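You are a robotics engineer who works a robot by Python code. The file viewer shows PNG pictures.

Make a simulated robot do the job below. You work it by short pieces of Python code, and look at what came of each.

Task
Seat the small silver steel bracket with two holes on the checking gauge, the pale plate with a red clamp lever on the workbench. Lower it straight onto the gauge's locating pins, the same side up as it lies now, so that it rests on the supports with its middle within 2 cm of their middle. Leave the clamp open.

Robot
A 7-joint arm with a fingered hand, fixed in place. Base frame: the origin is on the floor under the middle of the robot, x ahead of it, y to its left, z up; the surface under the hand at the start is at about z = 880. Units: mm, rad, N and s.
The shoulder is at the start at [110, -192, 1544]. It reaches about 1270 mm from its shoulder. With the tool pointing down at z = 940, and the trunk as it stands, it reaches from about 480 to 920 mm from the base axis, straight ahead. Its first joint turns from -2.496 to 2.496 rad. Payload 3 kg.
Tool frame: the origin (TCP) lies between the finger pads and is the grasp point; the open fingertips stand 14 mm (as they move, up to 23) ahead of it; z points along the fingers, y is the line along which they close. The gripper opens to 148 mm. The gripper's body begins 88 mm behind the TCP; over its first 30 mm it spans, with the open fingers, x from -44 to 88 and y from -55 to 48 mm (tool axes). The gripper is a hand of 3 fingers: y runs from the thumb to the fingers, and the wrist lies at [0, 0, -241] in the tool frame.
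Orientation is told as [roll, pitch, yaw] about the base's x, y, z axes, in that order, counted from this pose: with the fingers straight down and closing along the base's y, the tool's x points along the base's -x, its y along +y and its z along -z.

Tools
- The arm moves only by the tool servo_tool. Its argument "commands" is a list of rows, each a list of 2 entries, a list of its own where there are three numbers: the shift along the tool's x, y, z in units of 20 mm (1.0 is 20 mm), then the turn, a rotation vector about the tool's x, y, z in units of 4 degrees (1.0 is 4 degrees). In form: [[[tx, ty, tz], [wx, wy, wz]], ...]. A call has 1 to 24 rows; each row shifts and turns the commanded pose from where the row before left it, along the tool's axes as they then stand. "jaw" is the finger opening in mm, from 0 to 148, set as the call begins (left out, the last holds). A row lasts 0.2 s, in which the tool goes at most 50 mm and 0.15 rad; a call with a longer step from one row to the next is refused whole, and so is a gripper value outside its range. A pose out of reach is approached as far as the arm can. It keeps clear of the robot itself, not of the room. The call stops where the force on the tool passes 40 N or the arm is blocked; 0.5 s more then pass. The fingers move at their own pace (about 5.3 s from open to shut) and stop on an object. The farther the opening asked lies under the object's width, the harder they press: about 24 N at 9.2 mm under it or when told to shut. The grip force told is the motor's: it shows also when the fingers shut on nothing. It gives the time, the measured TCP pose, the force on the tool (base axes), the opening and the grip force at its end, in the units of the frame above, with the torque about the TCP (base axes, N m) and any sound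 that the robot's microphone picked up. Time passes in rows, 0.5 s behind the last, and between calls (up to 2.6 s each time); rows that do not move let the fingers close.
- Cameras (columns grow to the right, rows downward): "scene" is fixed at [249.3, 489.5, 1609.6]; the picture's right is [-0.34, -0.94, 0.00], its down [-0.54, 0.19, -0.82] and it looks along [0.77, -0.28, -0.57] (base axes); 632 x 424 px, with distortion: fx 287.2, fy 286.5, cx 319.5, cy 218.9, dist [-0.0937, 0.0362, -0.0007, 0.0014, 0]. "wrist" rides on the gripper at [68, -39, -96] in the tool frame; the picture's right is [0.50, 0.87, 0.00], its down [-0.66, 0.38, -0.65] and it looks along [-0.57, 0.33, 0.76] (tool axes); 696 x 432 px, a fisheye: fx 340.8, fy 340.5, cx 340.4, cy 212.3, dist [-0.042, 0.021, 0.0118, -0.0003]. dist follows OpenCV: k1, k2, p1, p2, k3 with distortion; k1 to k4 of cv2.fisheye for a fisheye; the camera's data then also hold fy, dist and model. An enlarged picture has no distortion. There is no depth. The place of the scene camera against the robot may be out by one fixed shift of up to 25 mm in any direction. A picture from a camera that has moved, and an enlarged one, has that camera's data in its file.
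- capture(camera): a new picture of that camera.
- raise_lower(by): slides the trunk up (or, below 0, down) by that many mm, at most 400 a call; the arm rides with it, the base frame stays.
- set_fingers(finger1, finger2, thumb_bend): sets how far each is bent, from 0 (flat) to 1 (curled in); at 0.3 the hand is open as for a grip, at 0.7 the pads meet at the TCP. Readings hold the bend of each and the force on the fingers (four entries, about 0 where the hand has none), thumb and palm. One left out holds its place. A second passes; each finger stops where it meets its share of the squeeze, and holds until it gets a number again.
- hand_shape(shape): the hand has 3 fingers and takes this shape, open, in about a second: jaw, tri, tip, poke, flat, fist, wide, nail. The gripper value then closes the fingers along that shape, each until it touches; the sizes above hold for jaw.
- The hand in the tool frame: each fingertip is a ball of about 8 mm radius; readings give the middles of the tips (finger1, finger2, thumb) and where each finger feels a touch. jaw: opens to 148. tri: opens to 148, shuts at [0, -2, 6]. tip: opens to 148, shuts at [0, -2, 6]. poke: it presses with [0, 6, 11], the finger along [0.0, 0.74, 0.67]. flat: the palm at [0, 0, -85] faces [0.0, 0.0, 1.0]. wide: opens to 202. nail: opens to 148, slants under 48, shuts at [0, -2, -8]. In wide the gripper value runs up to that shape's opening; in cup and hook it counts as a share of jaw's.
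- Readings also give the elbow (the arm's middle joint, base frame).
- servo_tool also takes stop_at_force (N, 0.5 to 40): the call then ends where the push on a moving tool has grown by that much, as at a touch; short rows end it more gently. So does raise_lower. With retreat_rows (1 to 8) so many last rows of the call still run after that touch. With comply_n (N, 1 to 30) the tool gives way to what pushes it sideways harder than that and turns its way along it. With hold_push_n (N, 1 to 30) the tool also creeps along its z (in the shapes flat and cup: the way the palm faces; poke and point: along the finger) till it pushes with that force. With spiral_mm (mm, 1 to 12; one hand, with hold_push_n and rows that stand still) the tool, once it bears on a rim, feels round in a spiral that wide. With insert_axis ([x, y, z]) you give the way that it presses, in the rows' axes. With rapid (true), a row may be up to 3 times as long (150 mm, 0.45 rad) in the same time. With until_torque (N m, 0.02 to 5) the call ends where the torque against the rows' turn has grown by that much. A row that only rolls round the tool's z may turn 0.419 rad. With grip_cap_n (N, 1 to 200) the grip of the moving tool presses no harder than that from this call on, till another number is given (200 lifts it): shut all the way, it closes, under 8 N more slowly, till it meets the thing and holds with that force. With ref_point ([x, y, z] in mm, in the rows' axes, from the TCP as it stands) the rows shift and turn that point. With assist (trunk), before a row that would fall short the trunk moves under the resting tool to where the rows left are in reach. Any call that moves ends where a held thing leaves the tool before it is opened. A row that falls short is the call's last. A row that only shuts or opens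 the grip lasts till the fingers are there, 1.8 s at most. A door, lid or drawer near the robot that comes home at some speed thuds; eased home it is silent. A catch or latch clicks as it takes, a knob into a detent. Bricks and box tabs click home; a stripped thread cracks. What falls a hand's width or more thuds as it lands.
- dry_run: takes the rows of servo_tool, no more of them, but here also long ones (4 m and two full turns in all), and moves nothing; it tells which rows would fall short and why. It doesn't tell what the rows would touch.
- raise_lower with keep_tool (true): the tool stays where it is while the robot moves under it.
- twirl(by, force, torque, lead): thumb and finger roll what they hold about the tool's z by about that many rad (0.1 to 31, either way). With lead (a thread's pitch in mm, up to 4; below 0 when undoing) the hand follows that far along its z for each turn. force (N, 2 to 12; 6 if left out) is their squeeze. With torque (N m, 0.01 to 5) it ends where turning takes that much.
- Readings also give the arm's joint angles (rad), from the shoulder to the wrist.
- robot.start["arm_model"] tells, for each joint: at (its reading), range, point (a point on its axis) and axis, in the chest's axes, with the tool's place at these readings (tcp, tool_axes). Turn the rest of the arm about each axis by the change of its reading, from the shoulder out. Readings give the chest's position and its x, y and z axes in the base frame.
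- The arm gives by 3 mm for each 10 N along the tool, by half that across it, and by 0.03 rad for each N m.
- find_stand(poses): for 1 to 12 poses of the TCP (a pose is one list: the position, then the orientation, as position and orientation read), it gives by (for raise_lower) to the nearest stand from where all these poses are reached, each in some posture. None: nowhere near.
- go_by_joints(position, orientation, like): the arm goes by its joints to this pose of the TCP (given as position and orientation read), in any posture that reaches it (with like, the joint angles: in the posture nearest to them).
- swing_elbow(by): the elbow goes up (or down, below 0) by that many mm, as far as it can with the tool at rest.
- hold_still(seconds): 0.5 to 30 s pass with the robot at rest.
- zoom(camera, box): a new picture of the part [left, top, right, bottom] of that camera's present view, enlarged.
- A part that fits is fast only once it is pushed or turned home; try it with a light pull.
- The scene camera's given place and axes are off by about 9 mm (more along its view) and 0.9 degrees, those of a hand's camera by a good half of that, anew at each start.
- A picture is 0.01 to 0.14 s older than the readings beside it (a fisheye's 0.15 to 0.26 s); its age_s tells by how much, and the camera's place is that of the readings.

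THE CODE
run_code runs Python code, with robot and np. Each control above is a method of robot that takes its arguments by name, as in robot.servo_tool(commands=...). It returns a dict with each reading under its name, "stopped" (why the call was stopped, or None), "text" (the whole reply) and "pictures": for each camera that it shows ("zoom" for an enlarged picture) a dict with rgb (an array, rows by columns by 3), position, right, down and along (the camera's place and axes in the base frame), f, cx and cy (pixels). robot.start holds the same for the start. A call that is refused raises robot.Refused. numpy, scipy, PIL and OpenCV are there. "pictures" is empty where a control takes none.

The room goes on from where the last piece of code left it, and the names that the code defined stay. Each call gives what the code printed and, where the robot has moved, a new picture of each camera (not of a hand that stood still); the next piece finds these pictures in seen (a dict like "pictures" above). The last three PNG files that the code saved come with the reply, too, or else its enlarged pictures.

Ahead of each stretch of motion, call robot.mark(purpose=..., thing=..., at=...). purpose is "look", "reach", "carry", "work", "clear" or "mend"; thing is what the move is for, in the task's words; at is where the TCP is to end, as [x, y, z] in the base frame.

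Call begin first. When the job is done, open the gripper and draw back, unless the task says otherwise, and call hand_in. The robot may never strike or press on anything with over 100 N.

Request:
begin()

```text
The code runs in /workdir/runs/start0.
clock: 0.0
position: [782.5, -455.7, 1188.1]
orientation: [0.003, 0.002, 0.001]
force: [0.1, 0.2, 0.0]
torque: [0.02, -0.01, 0.0]
gripper_width: 147.6
grasp_force: 0.0
shape: jaw
bend: [0.3, 0.3, 0.3]
finger forces: [0.1, 0.0, 0.0, 0.0, 0.0, 0.0]
fingertips: [[71.0, 40.6, 6.1], [-71.0, 40.7, 6.4], [-0.2, -81.4, 6.3]]
joint angles: [1.342, 0.562, -0.634, 0.115, 0.122, -0.688, -1.588]
elbow: [522.9, -447.0, 1439.8]
trunk travel left (down, up): [-662.0, 228.0]
chest position: [1.7, -3.9, 1459.7]
chest axes: [[1.0, -0.0002, -0.0018], [0.0002, 1.0, 0.0024], [0.0018, -0.0024, 1.0]]
at 0 s; pictures: scene, wrist
```

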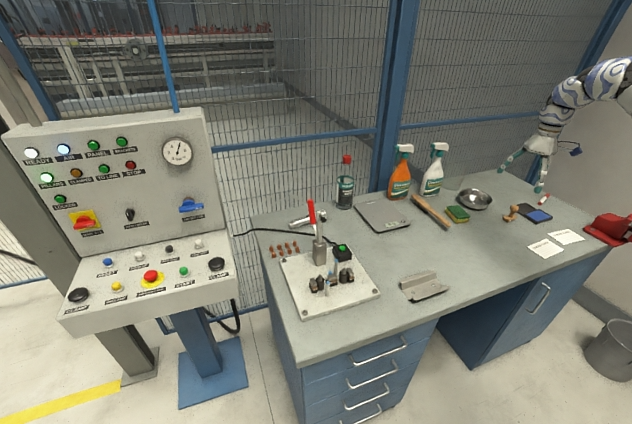

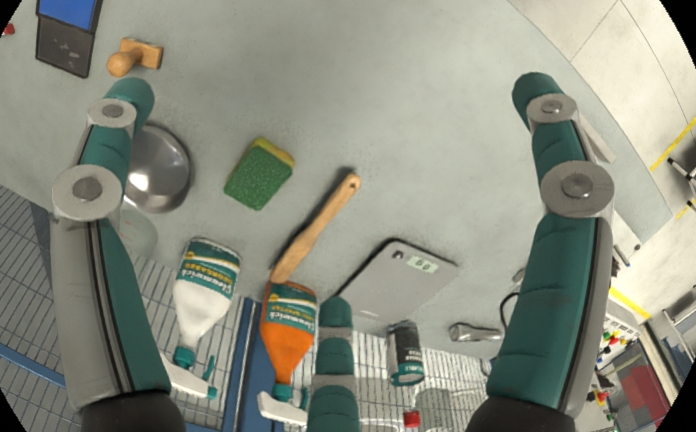

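```python
from PIL import Image
import cv2
print(robot.start.keys())
print(robot.start['arm_model'])
def save(p,n): Image.fromarray(p['rgb']).save(n)
z1=robot.zoom(camera='scene',box=[390,255,460,315])['pictures']['zoom']
z2=robot.zoom(camera='scene',box=[285,240,375,320])['pictures']['zoom']
z3=robot.zoom(camera='scene',box=[260,185,470,330])['pictures']['zoom']
for p,n in ((z1,'z1.png'),(z2,'z2.png'),(z3,'z3.png')):
    save(p,n); print({k:(v if k!='rgb' else v.shape) for k,v in p.items()})
```

```text
dict_keys(['stopped', 'text', 'clock', 'position', 'orientation', 'force', 'torque', 'gripper_width', 'grasp_force', 'shape', 'bend', 'finger forces', 'fingertips', 'joint angles', 'elbow', 'trunk travel left (down, up)', 'chest position', 'chest axes', 'pictures', 'arm_model'])
{'at': [1.34198, 0.56165, -0.63408, 0.11572, 0.12217, -0.68801, -1.5879], 'range': [[-2.46091, 2.46091], [-0.41888, 0.64577], [-0.62832, 0.62832], [-0.29671, 0.64577], [-2.86234, 2.86234], [-0.68068, 0.68068], [-3.00197, 3.00197]], 'point': [[107.3, -188.3, 85.7], [133.5, -299.8, -100.7], [211.7, -428.1, -83.9], [520.0, -444.3, -18.6], [590.0, -445.3, 19.2], [778.3, -448.8, -25.1], [778.4, -449.1, -85.1]], 'axis': [[0.0018, -0.0024, -1.0], [-2.9218, -0.6804, -0.0035], [0.0552, -0.2267, -1.9863], [-0.3017, -3.9638, 0.4441], [0.8796, -0.0137, 0.4755], [-0.0528, -2.9995, 0.0114], [0.0023, -0.0038, -1.0]], 'slides': [False, False, False, False, False, False, False], 'tcp': [778.8, -449.8, -265.8], 'tool_axes': [[-1.0, 0.0005, -0.0023], [0.0005, 1.0, -0.0038], [0.0023, -0.0038, -1.0]]}
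{'position': array([ 249.3,  489.5, 1609.6]), 'right': array([-0.3374, -0.9414,  0.    ]), 'down': array([-0.5359,  0.1921, -0.8222]), 'along': array([ 0.774 , -0.2774, -0.5693]), 'f': 1924.9, 'cx': -406.0, 'cy': -244.5, 'age_s': 0.092, 'rgb': (421, 632, 3)}
{'position': array([ 249.3,  489.5, 1609.6]), 'right': array([-0.3374, -0.9414,  0.    ]), 'down': array([-0.5359,  0.1921, -0.8222]), 'along': array([ 0.774 , -0.2774, -0.5693]), 'f': 1479.9, 'cx': 261.2, 'cy': -109.0, 'age_s': 0.092, 'rgb': (421, 632, 3)}
{'position': array([ 249.3,  489.5, 1609.6]), 'right': array([-0.3374, -0.9414,  0.    ]), 'down': array([-0.5359,  0.1921, -0.8222]), 'along': array([ 0.774 , -0.2774, -0.5693]), 'f': 805.9, 'cx': 182.6, 'cy': 97.5, 'age_s': 0.092, 'rgb': (421, 632, 3)}
at 0 s; pictures: z1.png, z2.png, z3.png
```

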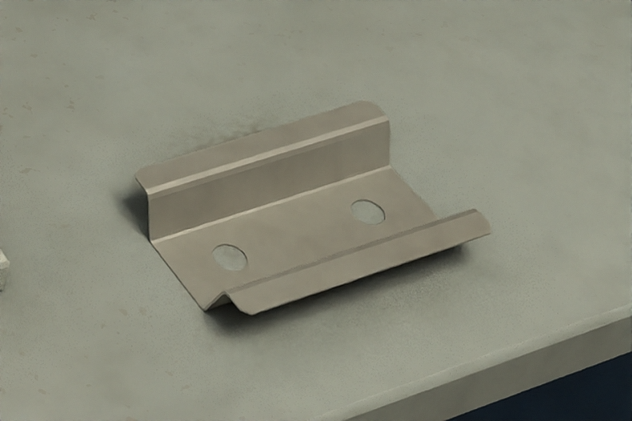

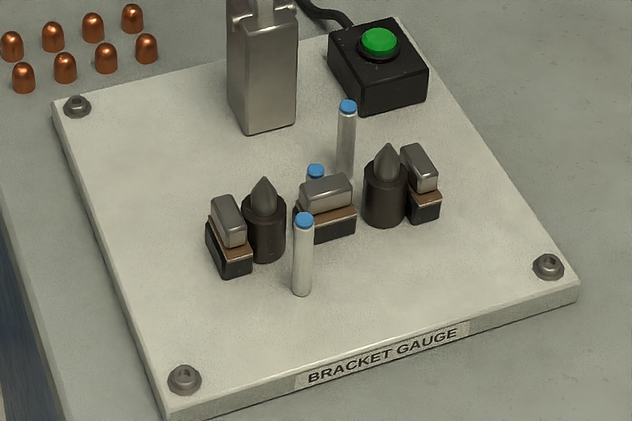

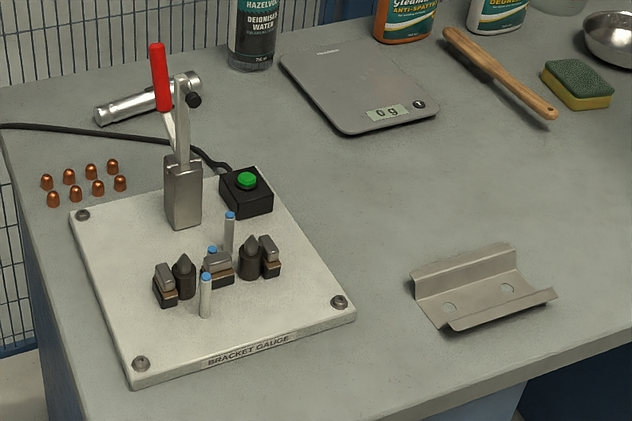

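```python
z4=robot.zoom(camera='scene',box=[305,258,360,300])['pictures']['zoom']
z5=robot.zoom(camera='scene',box=[295,190,365,300])['pictures']['zoom']
z6=robot.zoom(camera='scene',box=[396,266,452,306])['pictures']['zoom']
def big(p,n,s=2): Image.fromarray(p['rgb']).resize((p['rgb'].shape[1]*s,p['rgb'].shape[0]*s),Image.LANCZOS).save(n)
for p,n in ((z4,'z4.png'),(z5,'z5.png'),(z6,'z6.png')):
    big(p,n); print({k:(v if k!='rgb' else v.shape) for k,v in p.items()})
def ray(p,u,v):
    d=p['along']+p['right']*(u-p['cx'])/p['f']+p['down']*(v-p['cy'])/p['f']
    return np.array(p['position']),d/np.linalg.norm(d)
def hit(p,u,v,z):
    o,d=ray(p,u,v); return o+d*(z-o[2])/d[2]
np.set_printoptions(precision=1,suppress=True)
for n,uv in dict(h1=(229,257),h2=(367,212),c1=(151,241),c2=(390,166),c3=(206,311)).items(): print(n,hit(z1,*uv,882))
for n,uv in dict(a=(52,102),b=(168,414),c=(580,281),d=(396,17)).items(): print(n,hit(z2,*uv,892))
```

```text
{'position': array([ 249.3,  489.5, 1609.6]), 'right': array([-0.3374, -0.9414,  0.    ]), 'down': array([-0.5359,  0.1921, -0.8222]), 'along': array([ 0.774 , -0.2774, -0.5693]), 'f': 2833.1, 'cx': 186.6, 'cy': -388.0, 'age_s': 0.092, 'rgb': (421, 632, 3)}
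{'position': array([ 249.3,  489.5, 1609.6]), 'right': array([-0.3374, -0.9414,  0.    ]), 'down': array([-0.5359,  0.1921, -0.8222]), 'along': array([ 0.774 , -0.2774, -0.5693]), 'f': 1088.3, 'cx': 275.8, 'cy': 110.0, 'age_s': 0.092, 'rgb': (421, 632, 3)}
{'position': array([ 249.3,  489.5, 1609.6]), 'right': array([-0.3374, -0.9414,  0.    ]), 'down': array([-0.5359,  0.1921, -0.8222]), 'along': array([ 0.774 , -0.2774, -0.5693]), 'f': 2875.1, 'cx': -750.0, 'cy': -476.8, 'age_s': 0.092, 'rgb': (421, 632, 3)}
h1 [735.1 -10.  882. ]
h2 [736.2 -91.1 882. ]
c1 [756.3  19.8 882. ]
c2 [ 757.6 -121.9  882. ]
c3 [711.2  19.3 882. ]
a [1028.3  367.3  892. ]
b [754.9 364.1 892. ]
c [760.7  97.3 892. ]
d [1032.4  100.2  892. ]
at 0 s; pictures: z4.png, z5.png, z6.png
```

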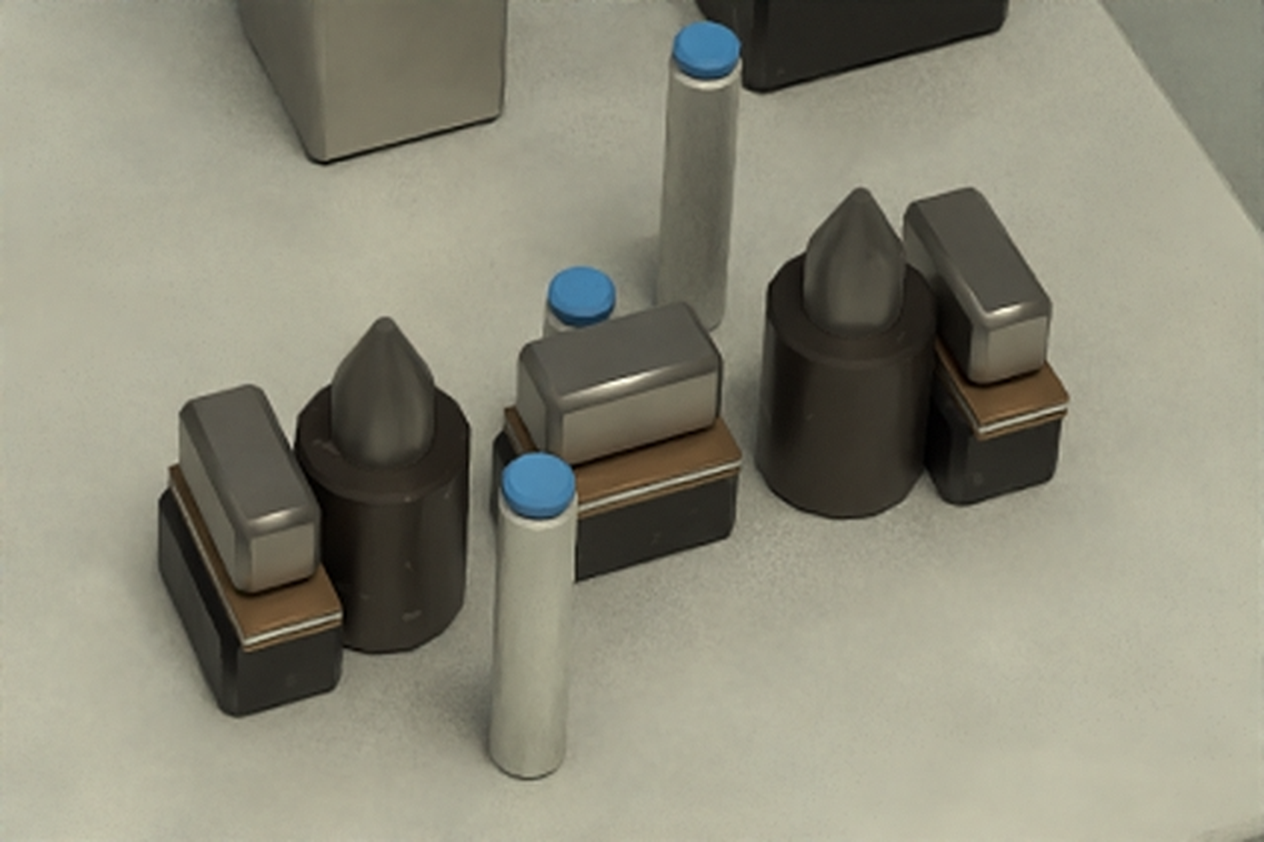

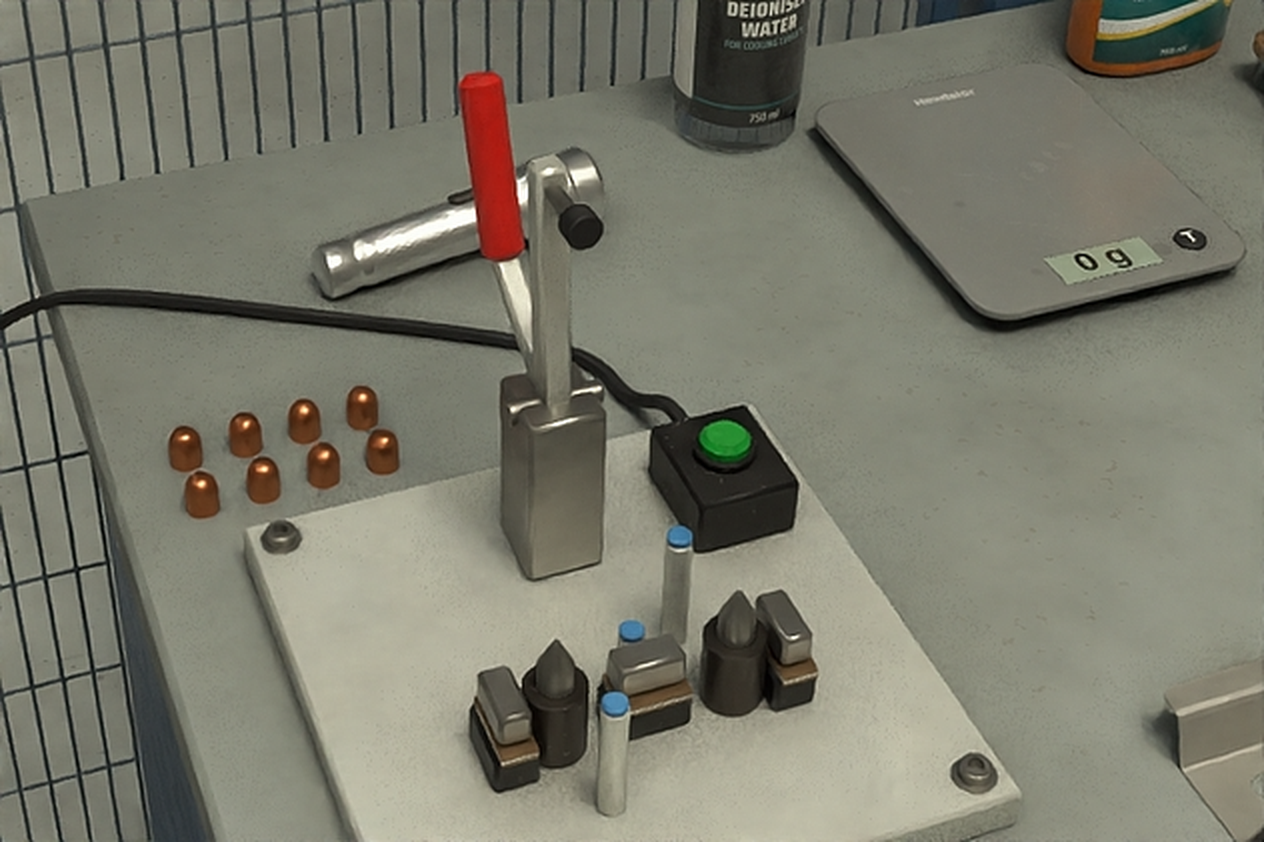

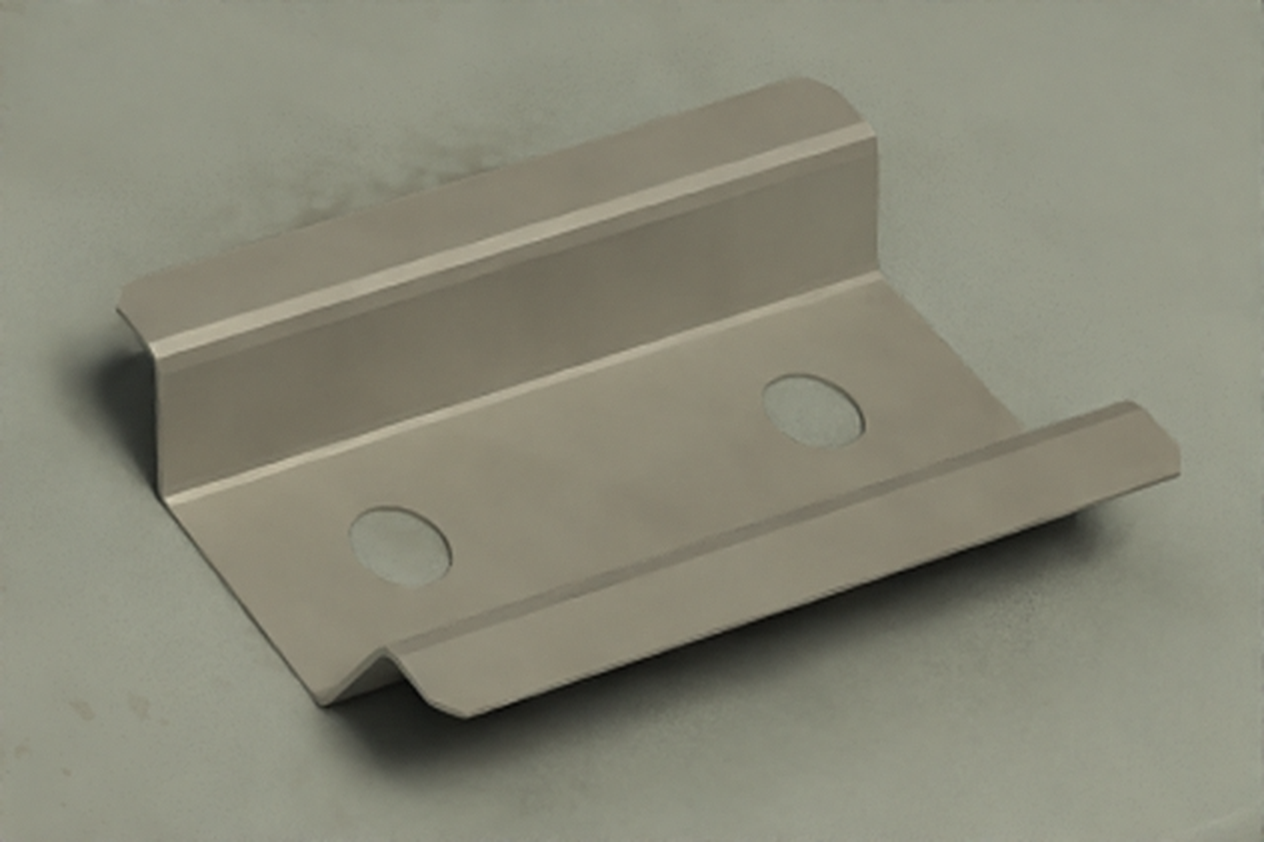

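```python
def B(u,v): return ((u+0.5)/2-0.5,(v+0.5)/2-0.5)
def hity(p,u,v,y):
    o,d=ray(p,u,v); return o+d*(y-o[1])/d[1]
def hitx(p,u,v,x):
    o,d=ray(p,u,v); return o+d*(x-o[0])/d[0]
for n,uv in dict(h1=(401,546),h2=(813,410),c1=(166,503),c2=(884,277),c3=(323,705)).items(): print(n,hit(z6,*B(*uv),881.5))
print('left end')
for uv in [(118,308),(156,356),(163,497),(323,706),(386,650),(432,703),(465,716)]: print(uv,hity(z6,*B(*uv),19.7))
print('right end')
for uv in [(838,91),(873,130),(879,270),(1135,402),(1179,447)]: print(uv,hity(z6,*B(*uv),-121.9))
def ortho(p,xr,yr,z,s=5):
    xs=np.arange(xr[1],xr[0],-1/s); ys=np.arange(yr[1],yr[0],-1/s)
    Y,X=np.meshgrid(ys,xs); P=np.stack([X,Y,np.full_like(X,z)],-1)-p['position']
    a=P@p['along']; u=P@p['right']/a*p['f']+p['cx']; v=P@p['down']/a*p['f']+p['cy']
    return cv2.remap(p['rgb'],u.astype('f4'),v.astype('f4'),cv2.INTER_CUBIC)
Image.fromarray(ortho(z6,(660,820),(-150,50),881.5)).save('o1.png')
print('gauge')
for n,uv in dict(s1=(528,752),s2=(691,306),p1=(382,590),p2=(841,455)).items(): print(n,hit(z4,*B(*uv),892))
zw=robot.zoom(camera='wrist',box=[540,90,680,290])['pictures']['zoom']; big(zw,'zw.png')
print({k:(v if k!='rgb' else v.shape) for k,v in robot.start['pictures']['wrist'].items()})
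```

```text
h1 [735.  -10.8 881.5]
h2 [736.4 -92.1 881.5]
c1 [755.5  19.9 881.5]
c2 [ 756.9 -122.7  881.5]
c3 [712.1  19.6 881.5]
left end
(118, 308) [776.9  19.7 905.4]
(156, 356) [765.8  19.7 905.4]
(163, 497) [756.8  19.7 881.5]
(323, 706) [712.   19.7 881.4]
(386, 650) [702.7  19.7 905.1]
(432, 703) [691.2  19.7 906.1]
(465, 716) [684.4  19.7 910.9]
right end
(838, 91) [ 776.9 -121.9  906.9]
(873, 130) [ 767.7 -121.9  906.4]
(879, 270) [ 757.7 -121.9  882.7]
(1135, 402) [ 703.7 -121.9  906.4]
(1179, 447) [ 693.7 -121.9  906.5]
gauge
s1 [812.1 261.6 892. ]
s2 [894.4 199.5 892. ]
p1 [851.8 272.1 892. ]
p2 [853.6 188.9 892. ]
{'position': array([ 714.4, -496.1, 1284.4]), 'right': array([-0.5,  0.9,  0. ]), 'down': array([0.7, 0.4, 0.7]), 'along': array([ 0.6,  0.3, -0.8]), 'f': 340.8, 'cx': 340.4, 'cy': 212.3, 'fy': 340.5, 'dist': array([-0.,  0.,  0., -0.]), 'model': 'fisheye', 'age_s': 0.227, 'rgb': (432, 696, 3)}
at 0 s; pictures: o1.png, zw.png
```

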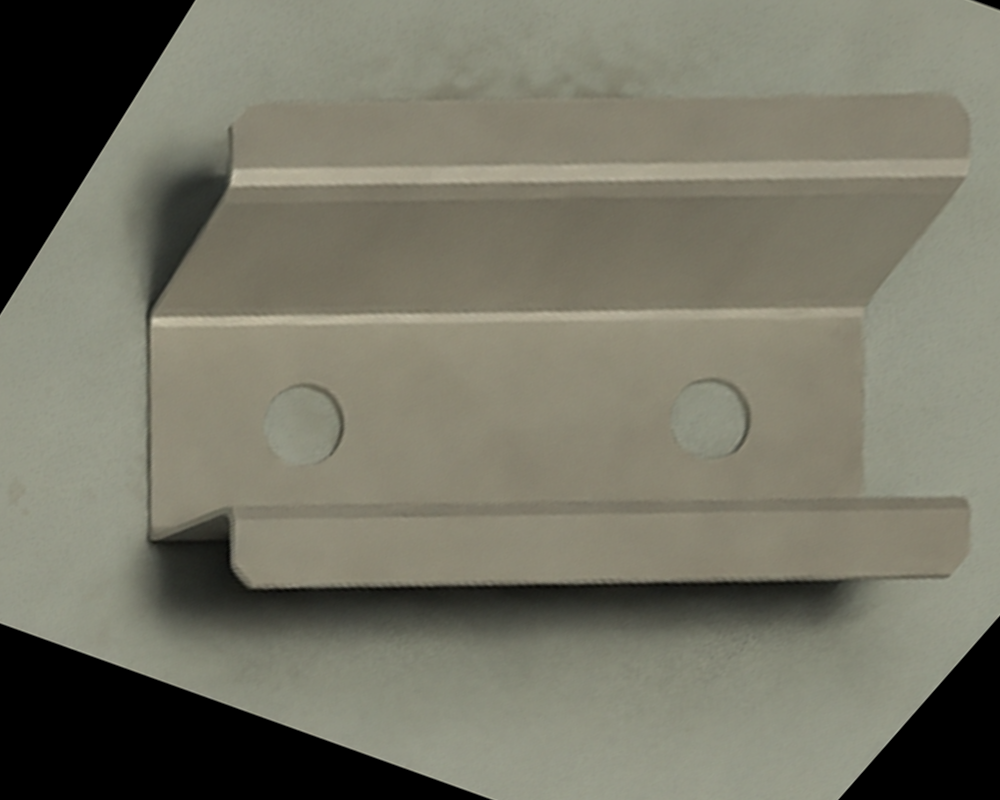

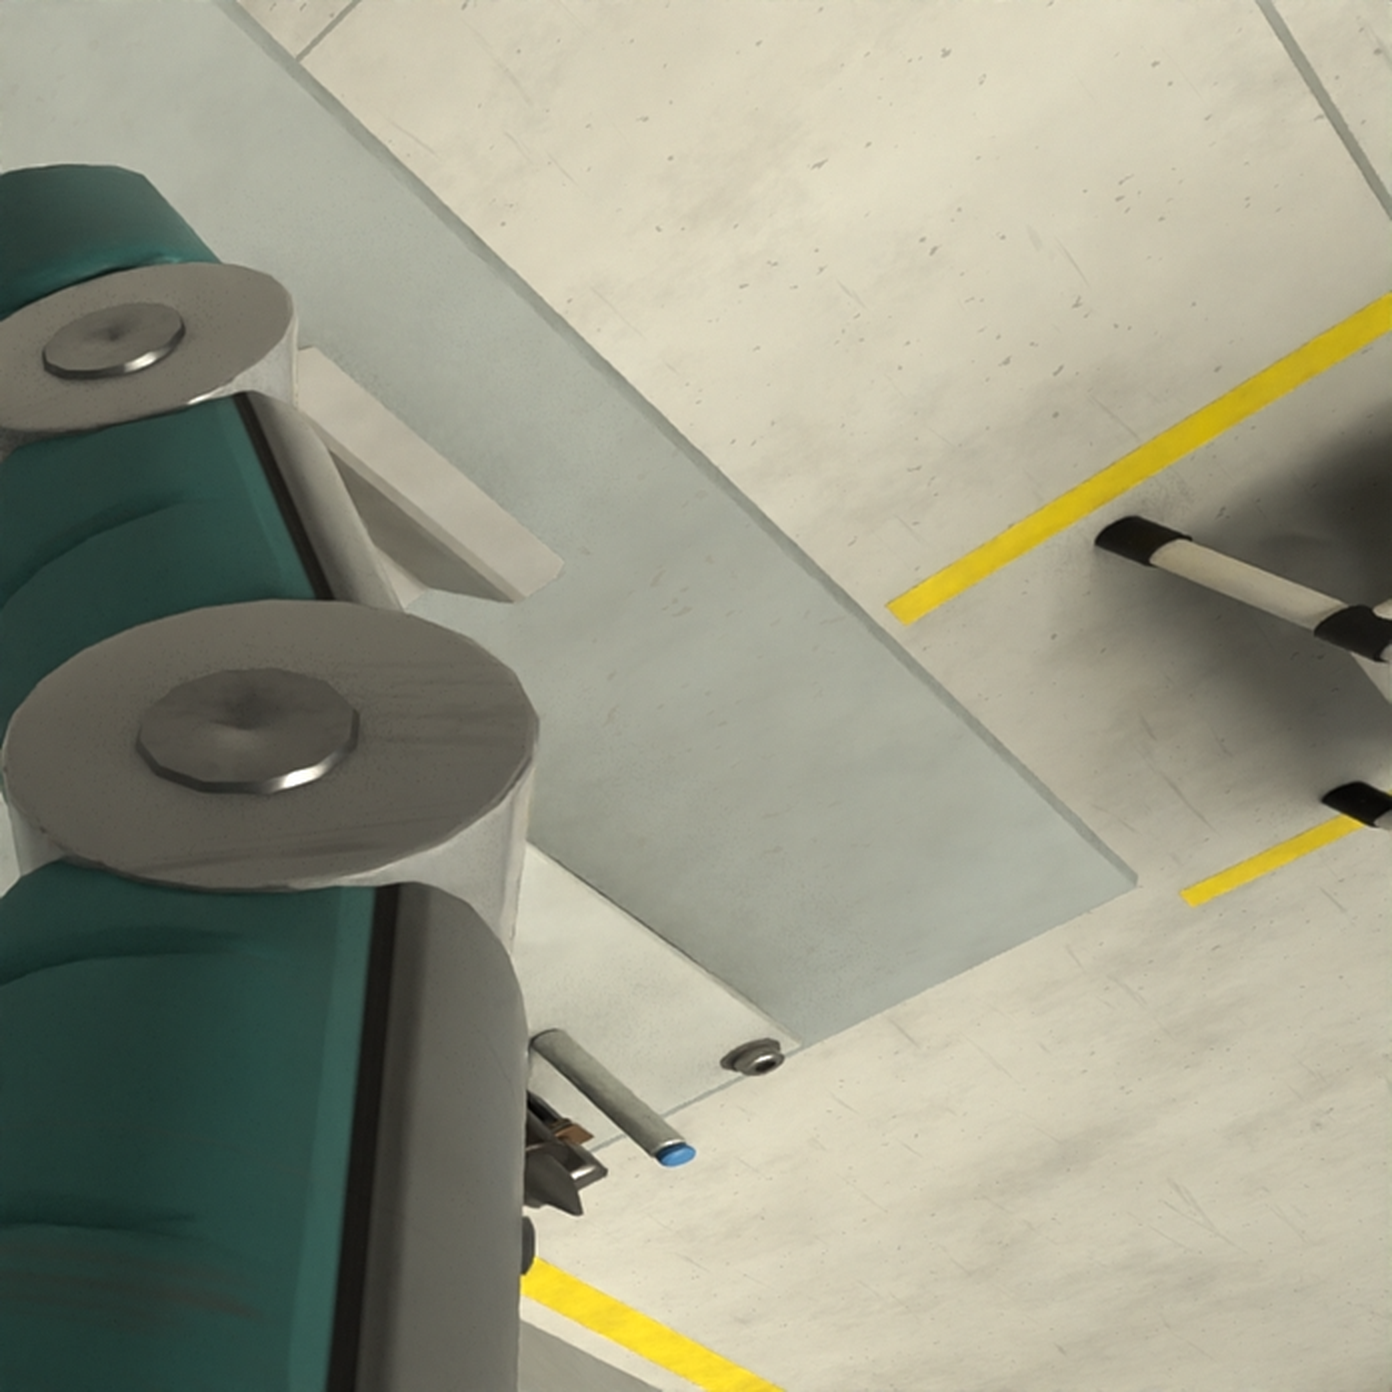

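```python
def height(p,u,v,xy):
    o,d=ray(p,u,v); t=np.dot(np.array(xy)-o[:2],d[:2])/np.dot(d[:2],d[:2]); return o+d*t
print('pin tips',height(z4,*B(386,320),(851.8,272.1)),height(z4,*B(861,190),(853.6,188.9)))
print('pin shoulder',height(z4,*B(383,433),(851.8,272.1)),height(z4,*B(852,300),(853.6,188.9)))
print('sensors',height(z4,*B(538,480),(812.1,261.6)),height(z4,*B(707,45),(894.4,199.5)))
print('mid support',height(z4,*B(620,355),(852.7,230.5)))
a=hit(z5,*B(530,580),892); b=hit(z5,*B(603,563),892); c=hit(z5,*B(502,530),892); print('clamp base',a,b,c)
for n,uv in dict(spindle=(582,227),armtop=(545,160),redtop=(480,78),redbot=(503,255),pivot=(553,410)).items(): print(n,hity(z5,*B(*uv),(a[1]+b[1])/2))
print('flange edges',hit(z6,*B(140,280),906),hit(z6,*B(800,76),906),hit(z6,*B(465,714),906),hit(z6,*B(1179,473),906))
for yaw in (-np.pi/2,np.pi/2):
    r=robot.find_stand(poses=[[755,-51,905,0,0,yaw],[755,-51,1030,0,0,yaw],[875,230,1030,0,0,yaw],[875,230,950,0,0,yaw]]); print(yaw,r['text'])
zh=robot.zoom(camera='scene',box=[480,60,632,210])['pictures']['zoom']; big(zh,'zh.png')
```

```text
pin tips [851.6 271.6 954.6] [853.4 188.6 954. ]
pin shoulder [851.8 272.  929. ] [853.5 188.8 928.8]
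sensors [811.9 261.  954.6] [894.1 198.9 953.5]
mid support [852.7 230.5 931.3]
clamp base [950.4 249.2 892. ] [949.5 213.  892. ] [987.1 250.6 892. ]
spindle [ 933.9  231.1 1099.7]
armtop [ 979.2  231.1 1104.7]
redtop [1068.3  231.1 1094.9]
redbot [1038.5  231.1 1015.1]
pivot [969.  231.1 975.3]
flange edges [780.5  13.3 906. ] [ 782.7 -118.9  906. ] [687.8  16.2 906. ] [ 689.7 -118.6  906. ]
-1.5707963267948966 by: None
1.5707963267948966 by: None
at 0 s; pictures: scene, wrist, zh.png
```

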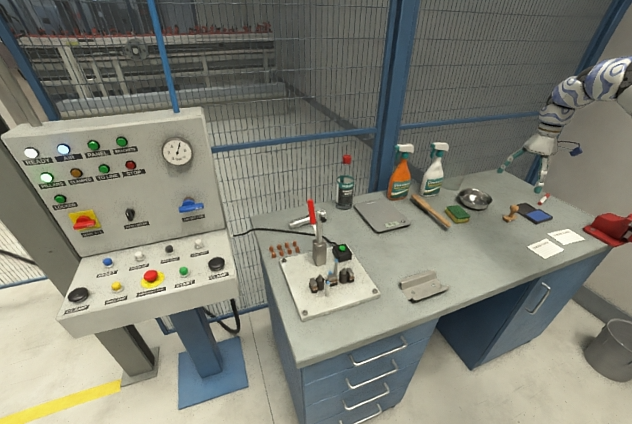

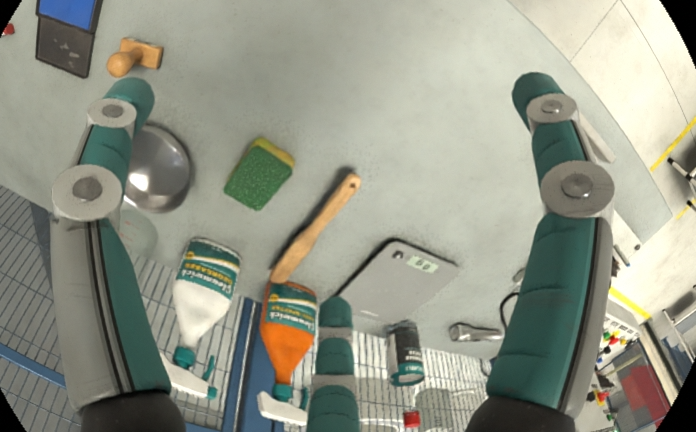

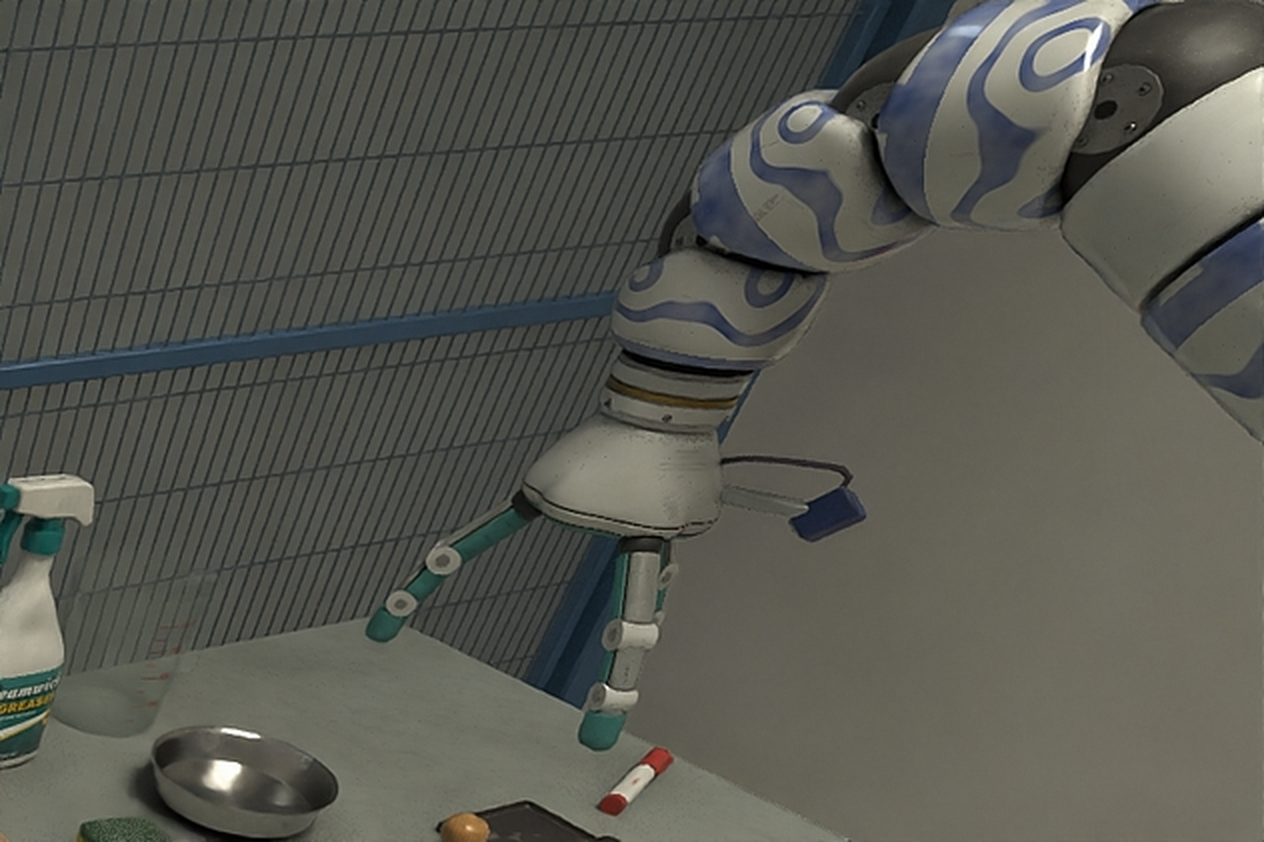

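```python
from scipy.spatial.transform import Rotation as Rot
from scipy.optimize import least_squares
for yaw in (-np.pi/2,np.pi/2):
  for P in ([755,-51,905],[755,-51,1000],[715,-51,905],[875,230,1000],[875,230,950],[853,230,950],[833,230,1000],[833,230,950],[810,230,950]):
    r=robot.find_stand(poses=[P+[0,0,yaw]]); print(round(yaw,2),P,r['text'])
am=robot.start['arm_model']
q0=np.array(am['at']); rng=np.array(am['range']); pts=np.array(am['point']); axs=np.array(am['axis'])
def fk(q):
    R=np.eye(3); t=np.zeros(3)
    for i in range(7):
        Ri=Rot.from_rotvec(axs[i]*(q[i]-q0[i])).as_matrix(); ti=pts[i]-Ri@pts[i]
        t=R@ti+t; R=R@Ri
    return R@np.array(am['tcp'])+t, R@np.array(am['tool_axes']).T
print(fk(q0))
```

```text
-1.57 [755, -51, 905] by: 0.0
-1.57 [755, -51, 1000] by: 100.0
-1.57 [715, -51, 905] by: 0.0
-1.57 [875, 230, 1000] by: None
-1.57 [875, 230, 950] by: None
-1.57 [853, 230, 950] by: None
-1.57 [833, 230, 1000] by: -200.0
-1.57 [833, 230, 950] by: -300.0
-1.57 [810, 230, 950] by: -300.0
1.57 [755, -51, 905] by: 0.0
1.57 [755, -51, 1000] by: 100.0
1.57 [715, -51, 905] by: 0.0
1.57 [875, 230, 1000] by: None
1.57 [875, 230, 950] by: None
1.57 [853, 230, 950] by: None
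1.57 [833, 230, 1000] by: -200.0
1.57 [833, 230, 950] by: -300.0
1.57 [810, 230, 950] by: -300.0
(array([ 778.8, -449.8, -265.8]), array([[-1.,  0.,  0.],
       [ 0.,  1., -0.],
       [-0., -0., -1.]]))
at 0 s; pictures: scene, wrist
```

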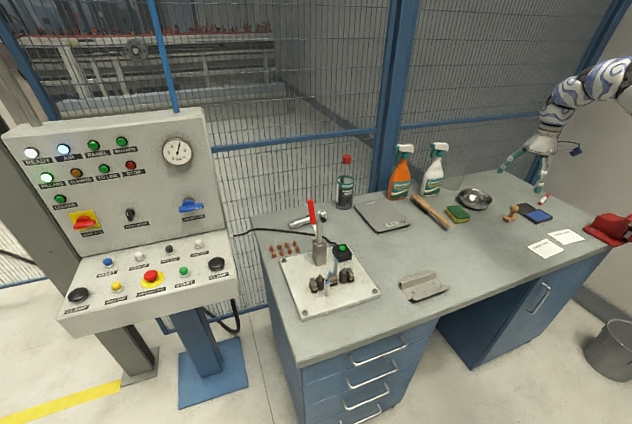

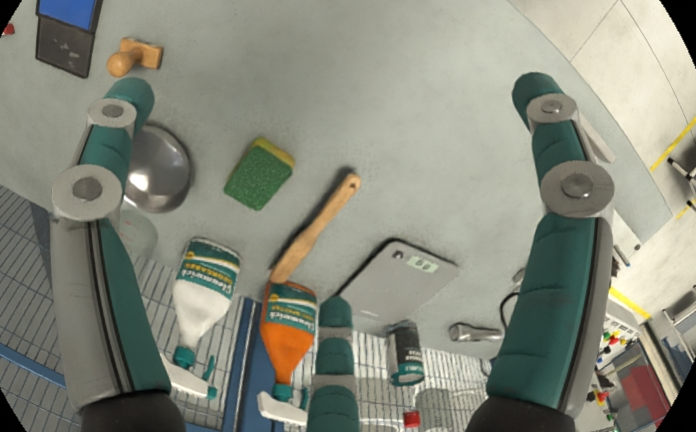

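```python
wa=robot.zoom(camera='wrist',box=[310,155,480,325])['pictures']['zoom']; big(wa,'a.png')
sa=robot.zoom(camera='scene',box=[375,195,475,245])['pictures']['zoom']; big(sa,'b.png')
wb=robot.zoom(camera='wrist',box=[20,0,180,110])['pictures']['zoom']; big(wb,'c.png')
np.set_printoptions(precision=3,suppress=True)
for p in (wa,wb,zw): print({k:(v if k!='rgb' else v.shape) for k,v in p.items()})
```

```text
{'position': array([ 714.4, -496.1, 1284.4]), 'right': array([-0.499,  0.867,  0.002]), 'down': array([0.656, 0.377, 0.653]), 'along': array([ 0.566,  0.328, -0.757]), 'f': 1261.4, 'cx': 118.2, 'cy': 229.3, 'age_s': 0.227, 'rgb': (696, 696, 3)}
{'position': array([ 714.4, -496.1, 1284.4]), 'right': array([-0.499,  0.867,  0.002]), 'down': array([0.656, 0.377, 0.653]), 'along': array([ 0.566,  0.328, -0.757]), 'f': 385.9, 'cx': 827.4, 'cy': 827.4, 'age_s': 0.227, 'rgb': (696, 696, 3)}
{'position': array([ 714.4, -496.1, 1284.4]), 'right': array([-0.499,  0.867,  0.002]), 'down': array([0.656, 0.377, 0.653]), 'along': array([ 0.566,  0.328, -0.757]), 'f': 683.9, 'cx': -461.5, 'cy': 429.6, 'age_s': 0.227, 'rgb': (696, 696, 3)}
at 0 s; pictures: a.png, b.png, c.png
```

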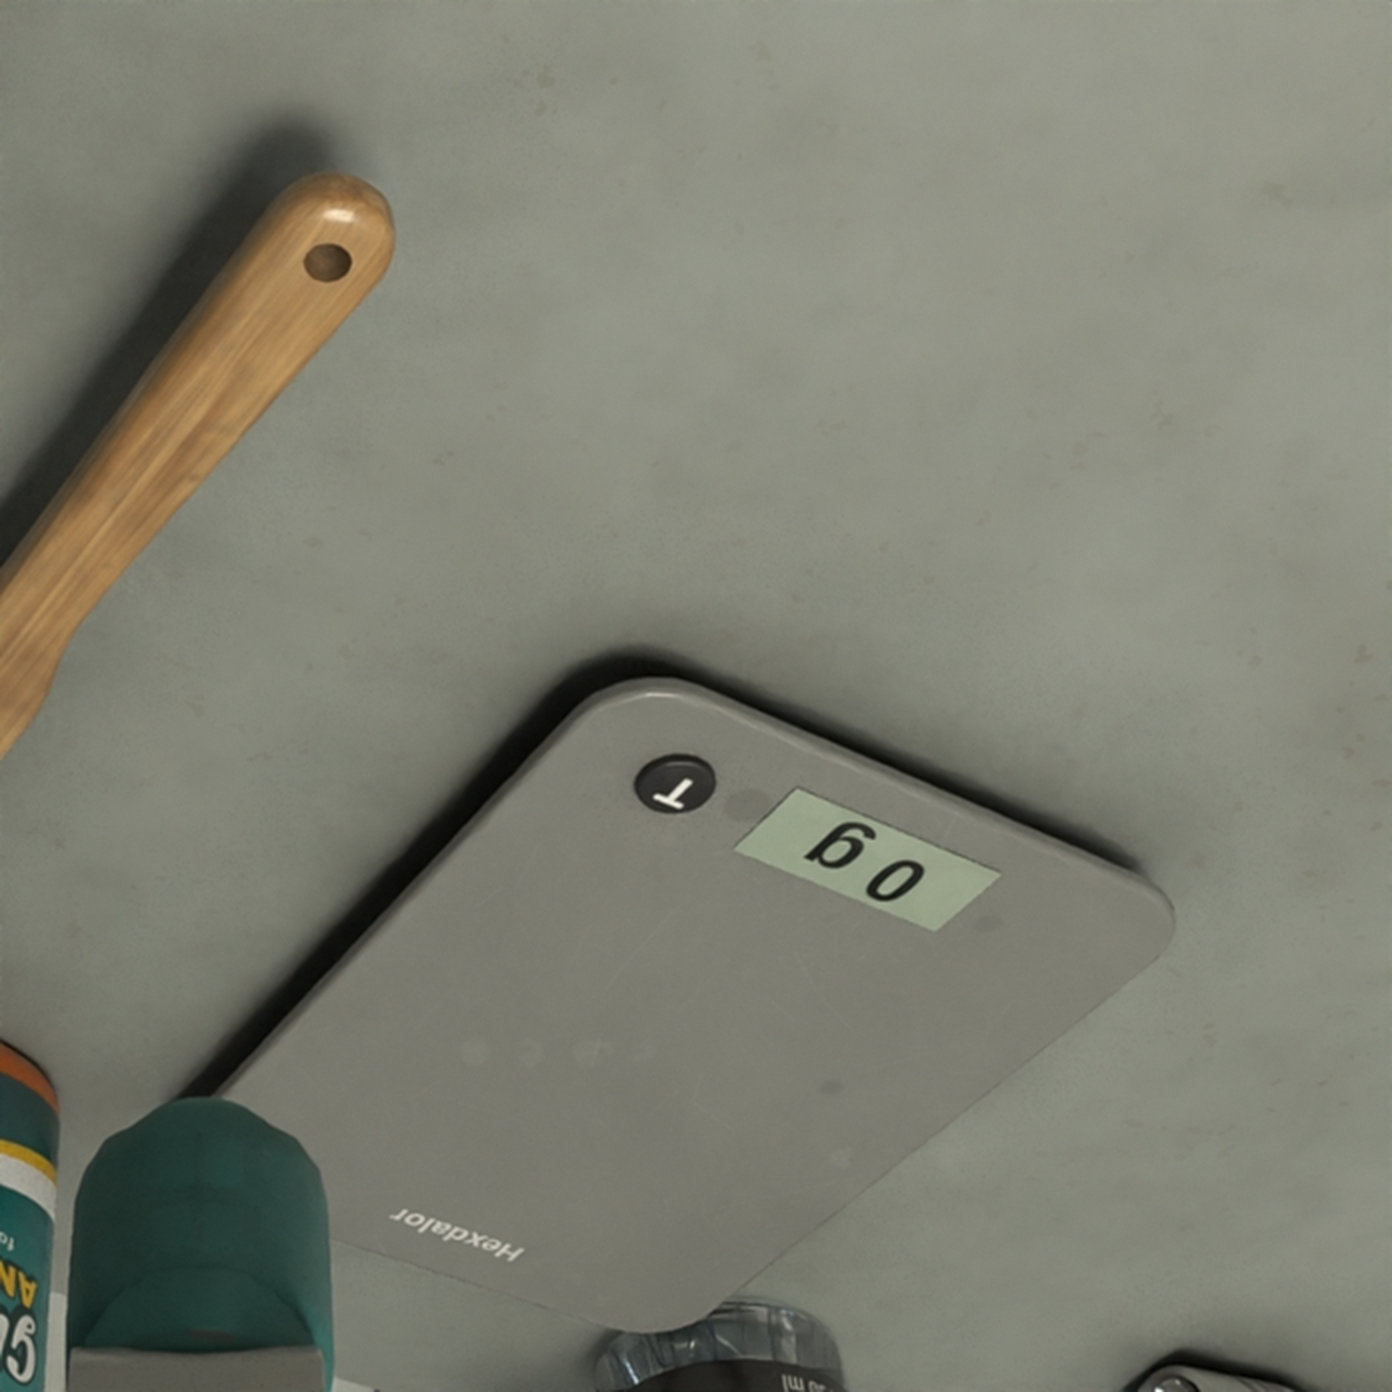

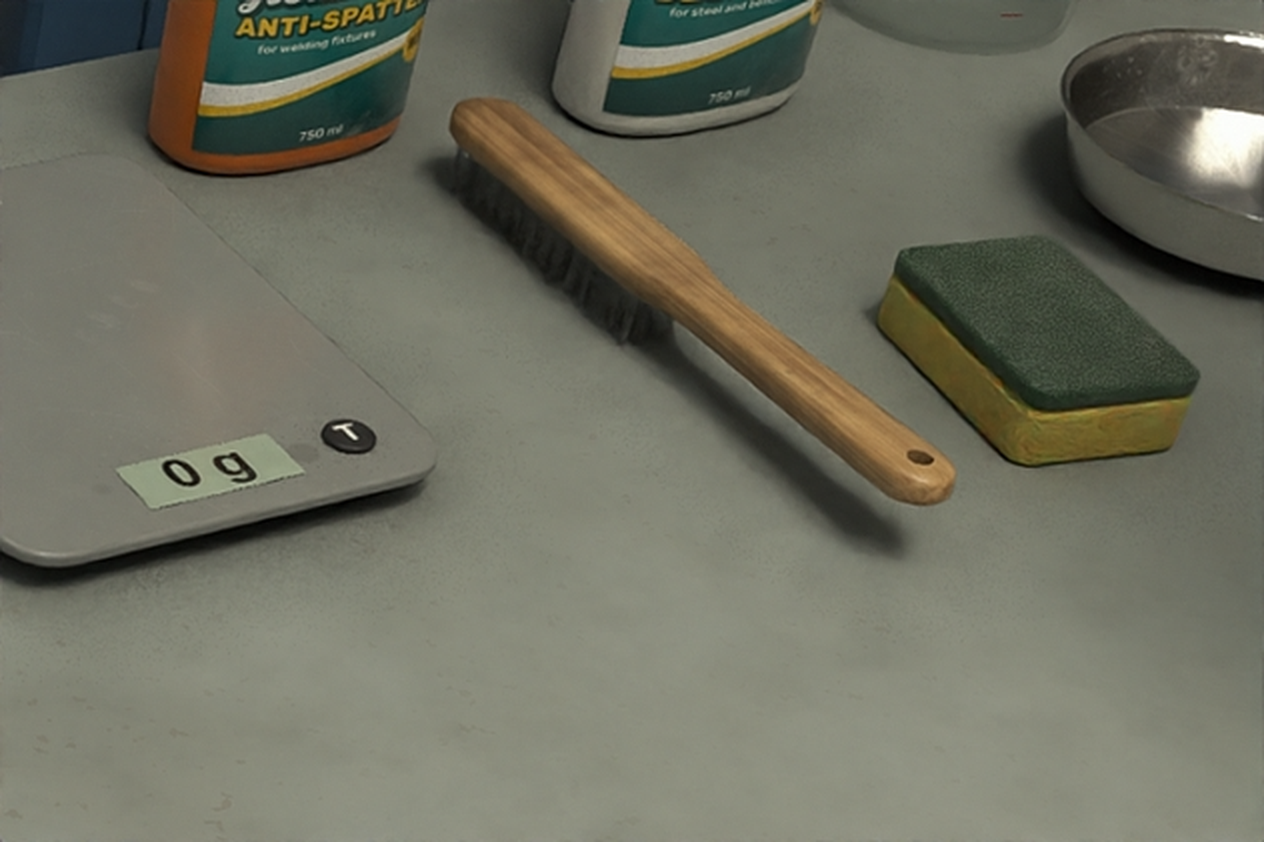

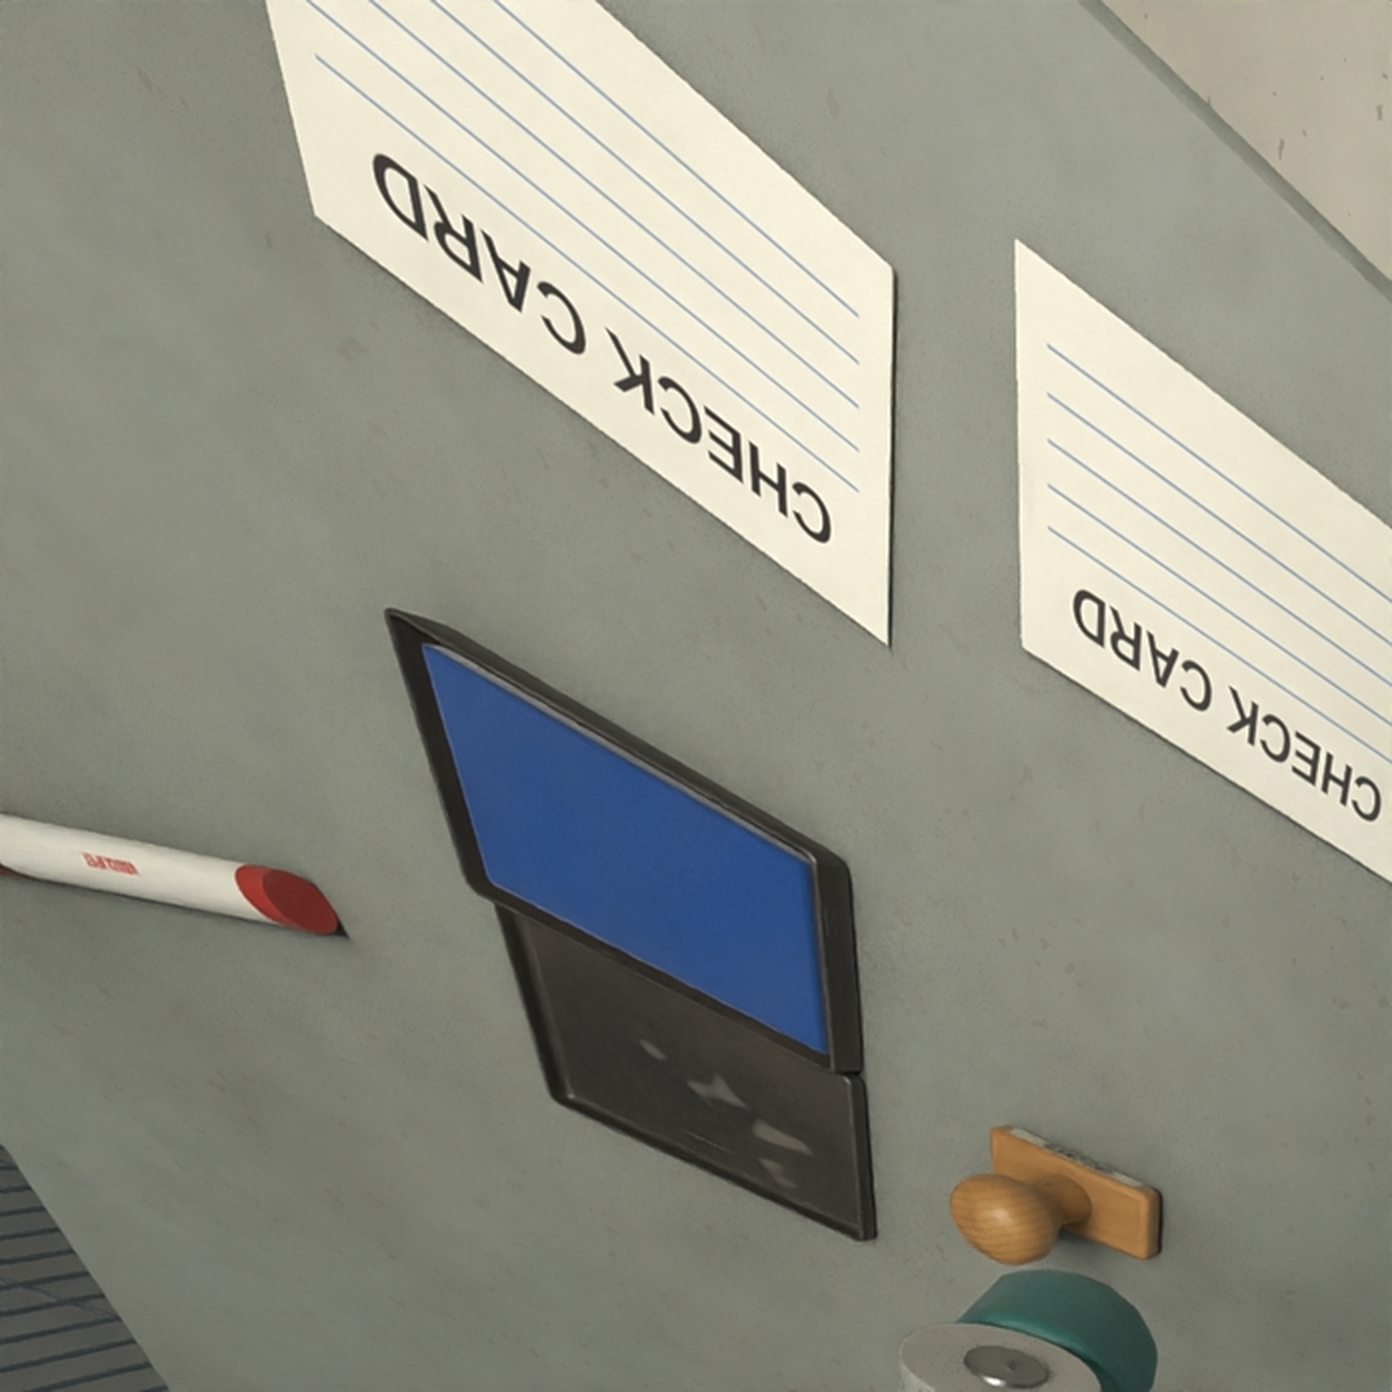

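```python
sb=robot.zoom(camera='scene',box=[495,190,560,232])['pictures']['zoom']; big(sb,'d.png')
sc=robot.zoom(camera='scene',box=[270,290,370,380])['pictures']['zoom']; big(sc,'e.png')
big(robot.start['pictures']['wrist'],'f.png')
```

```text
at 0 s; pictures: d.png, e.png, f.png
```

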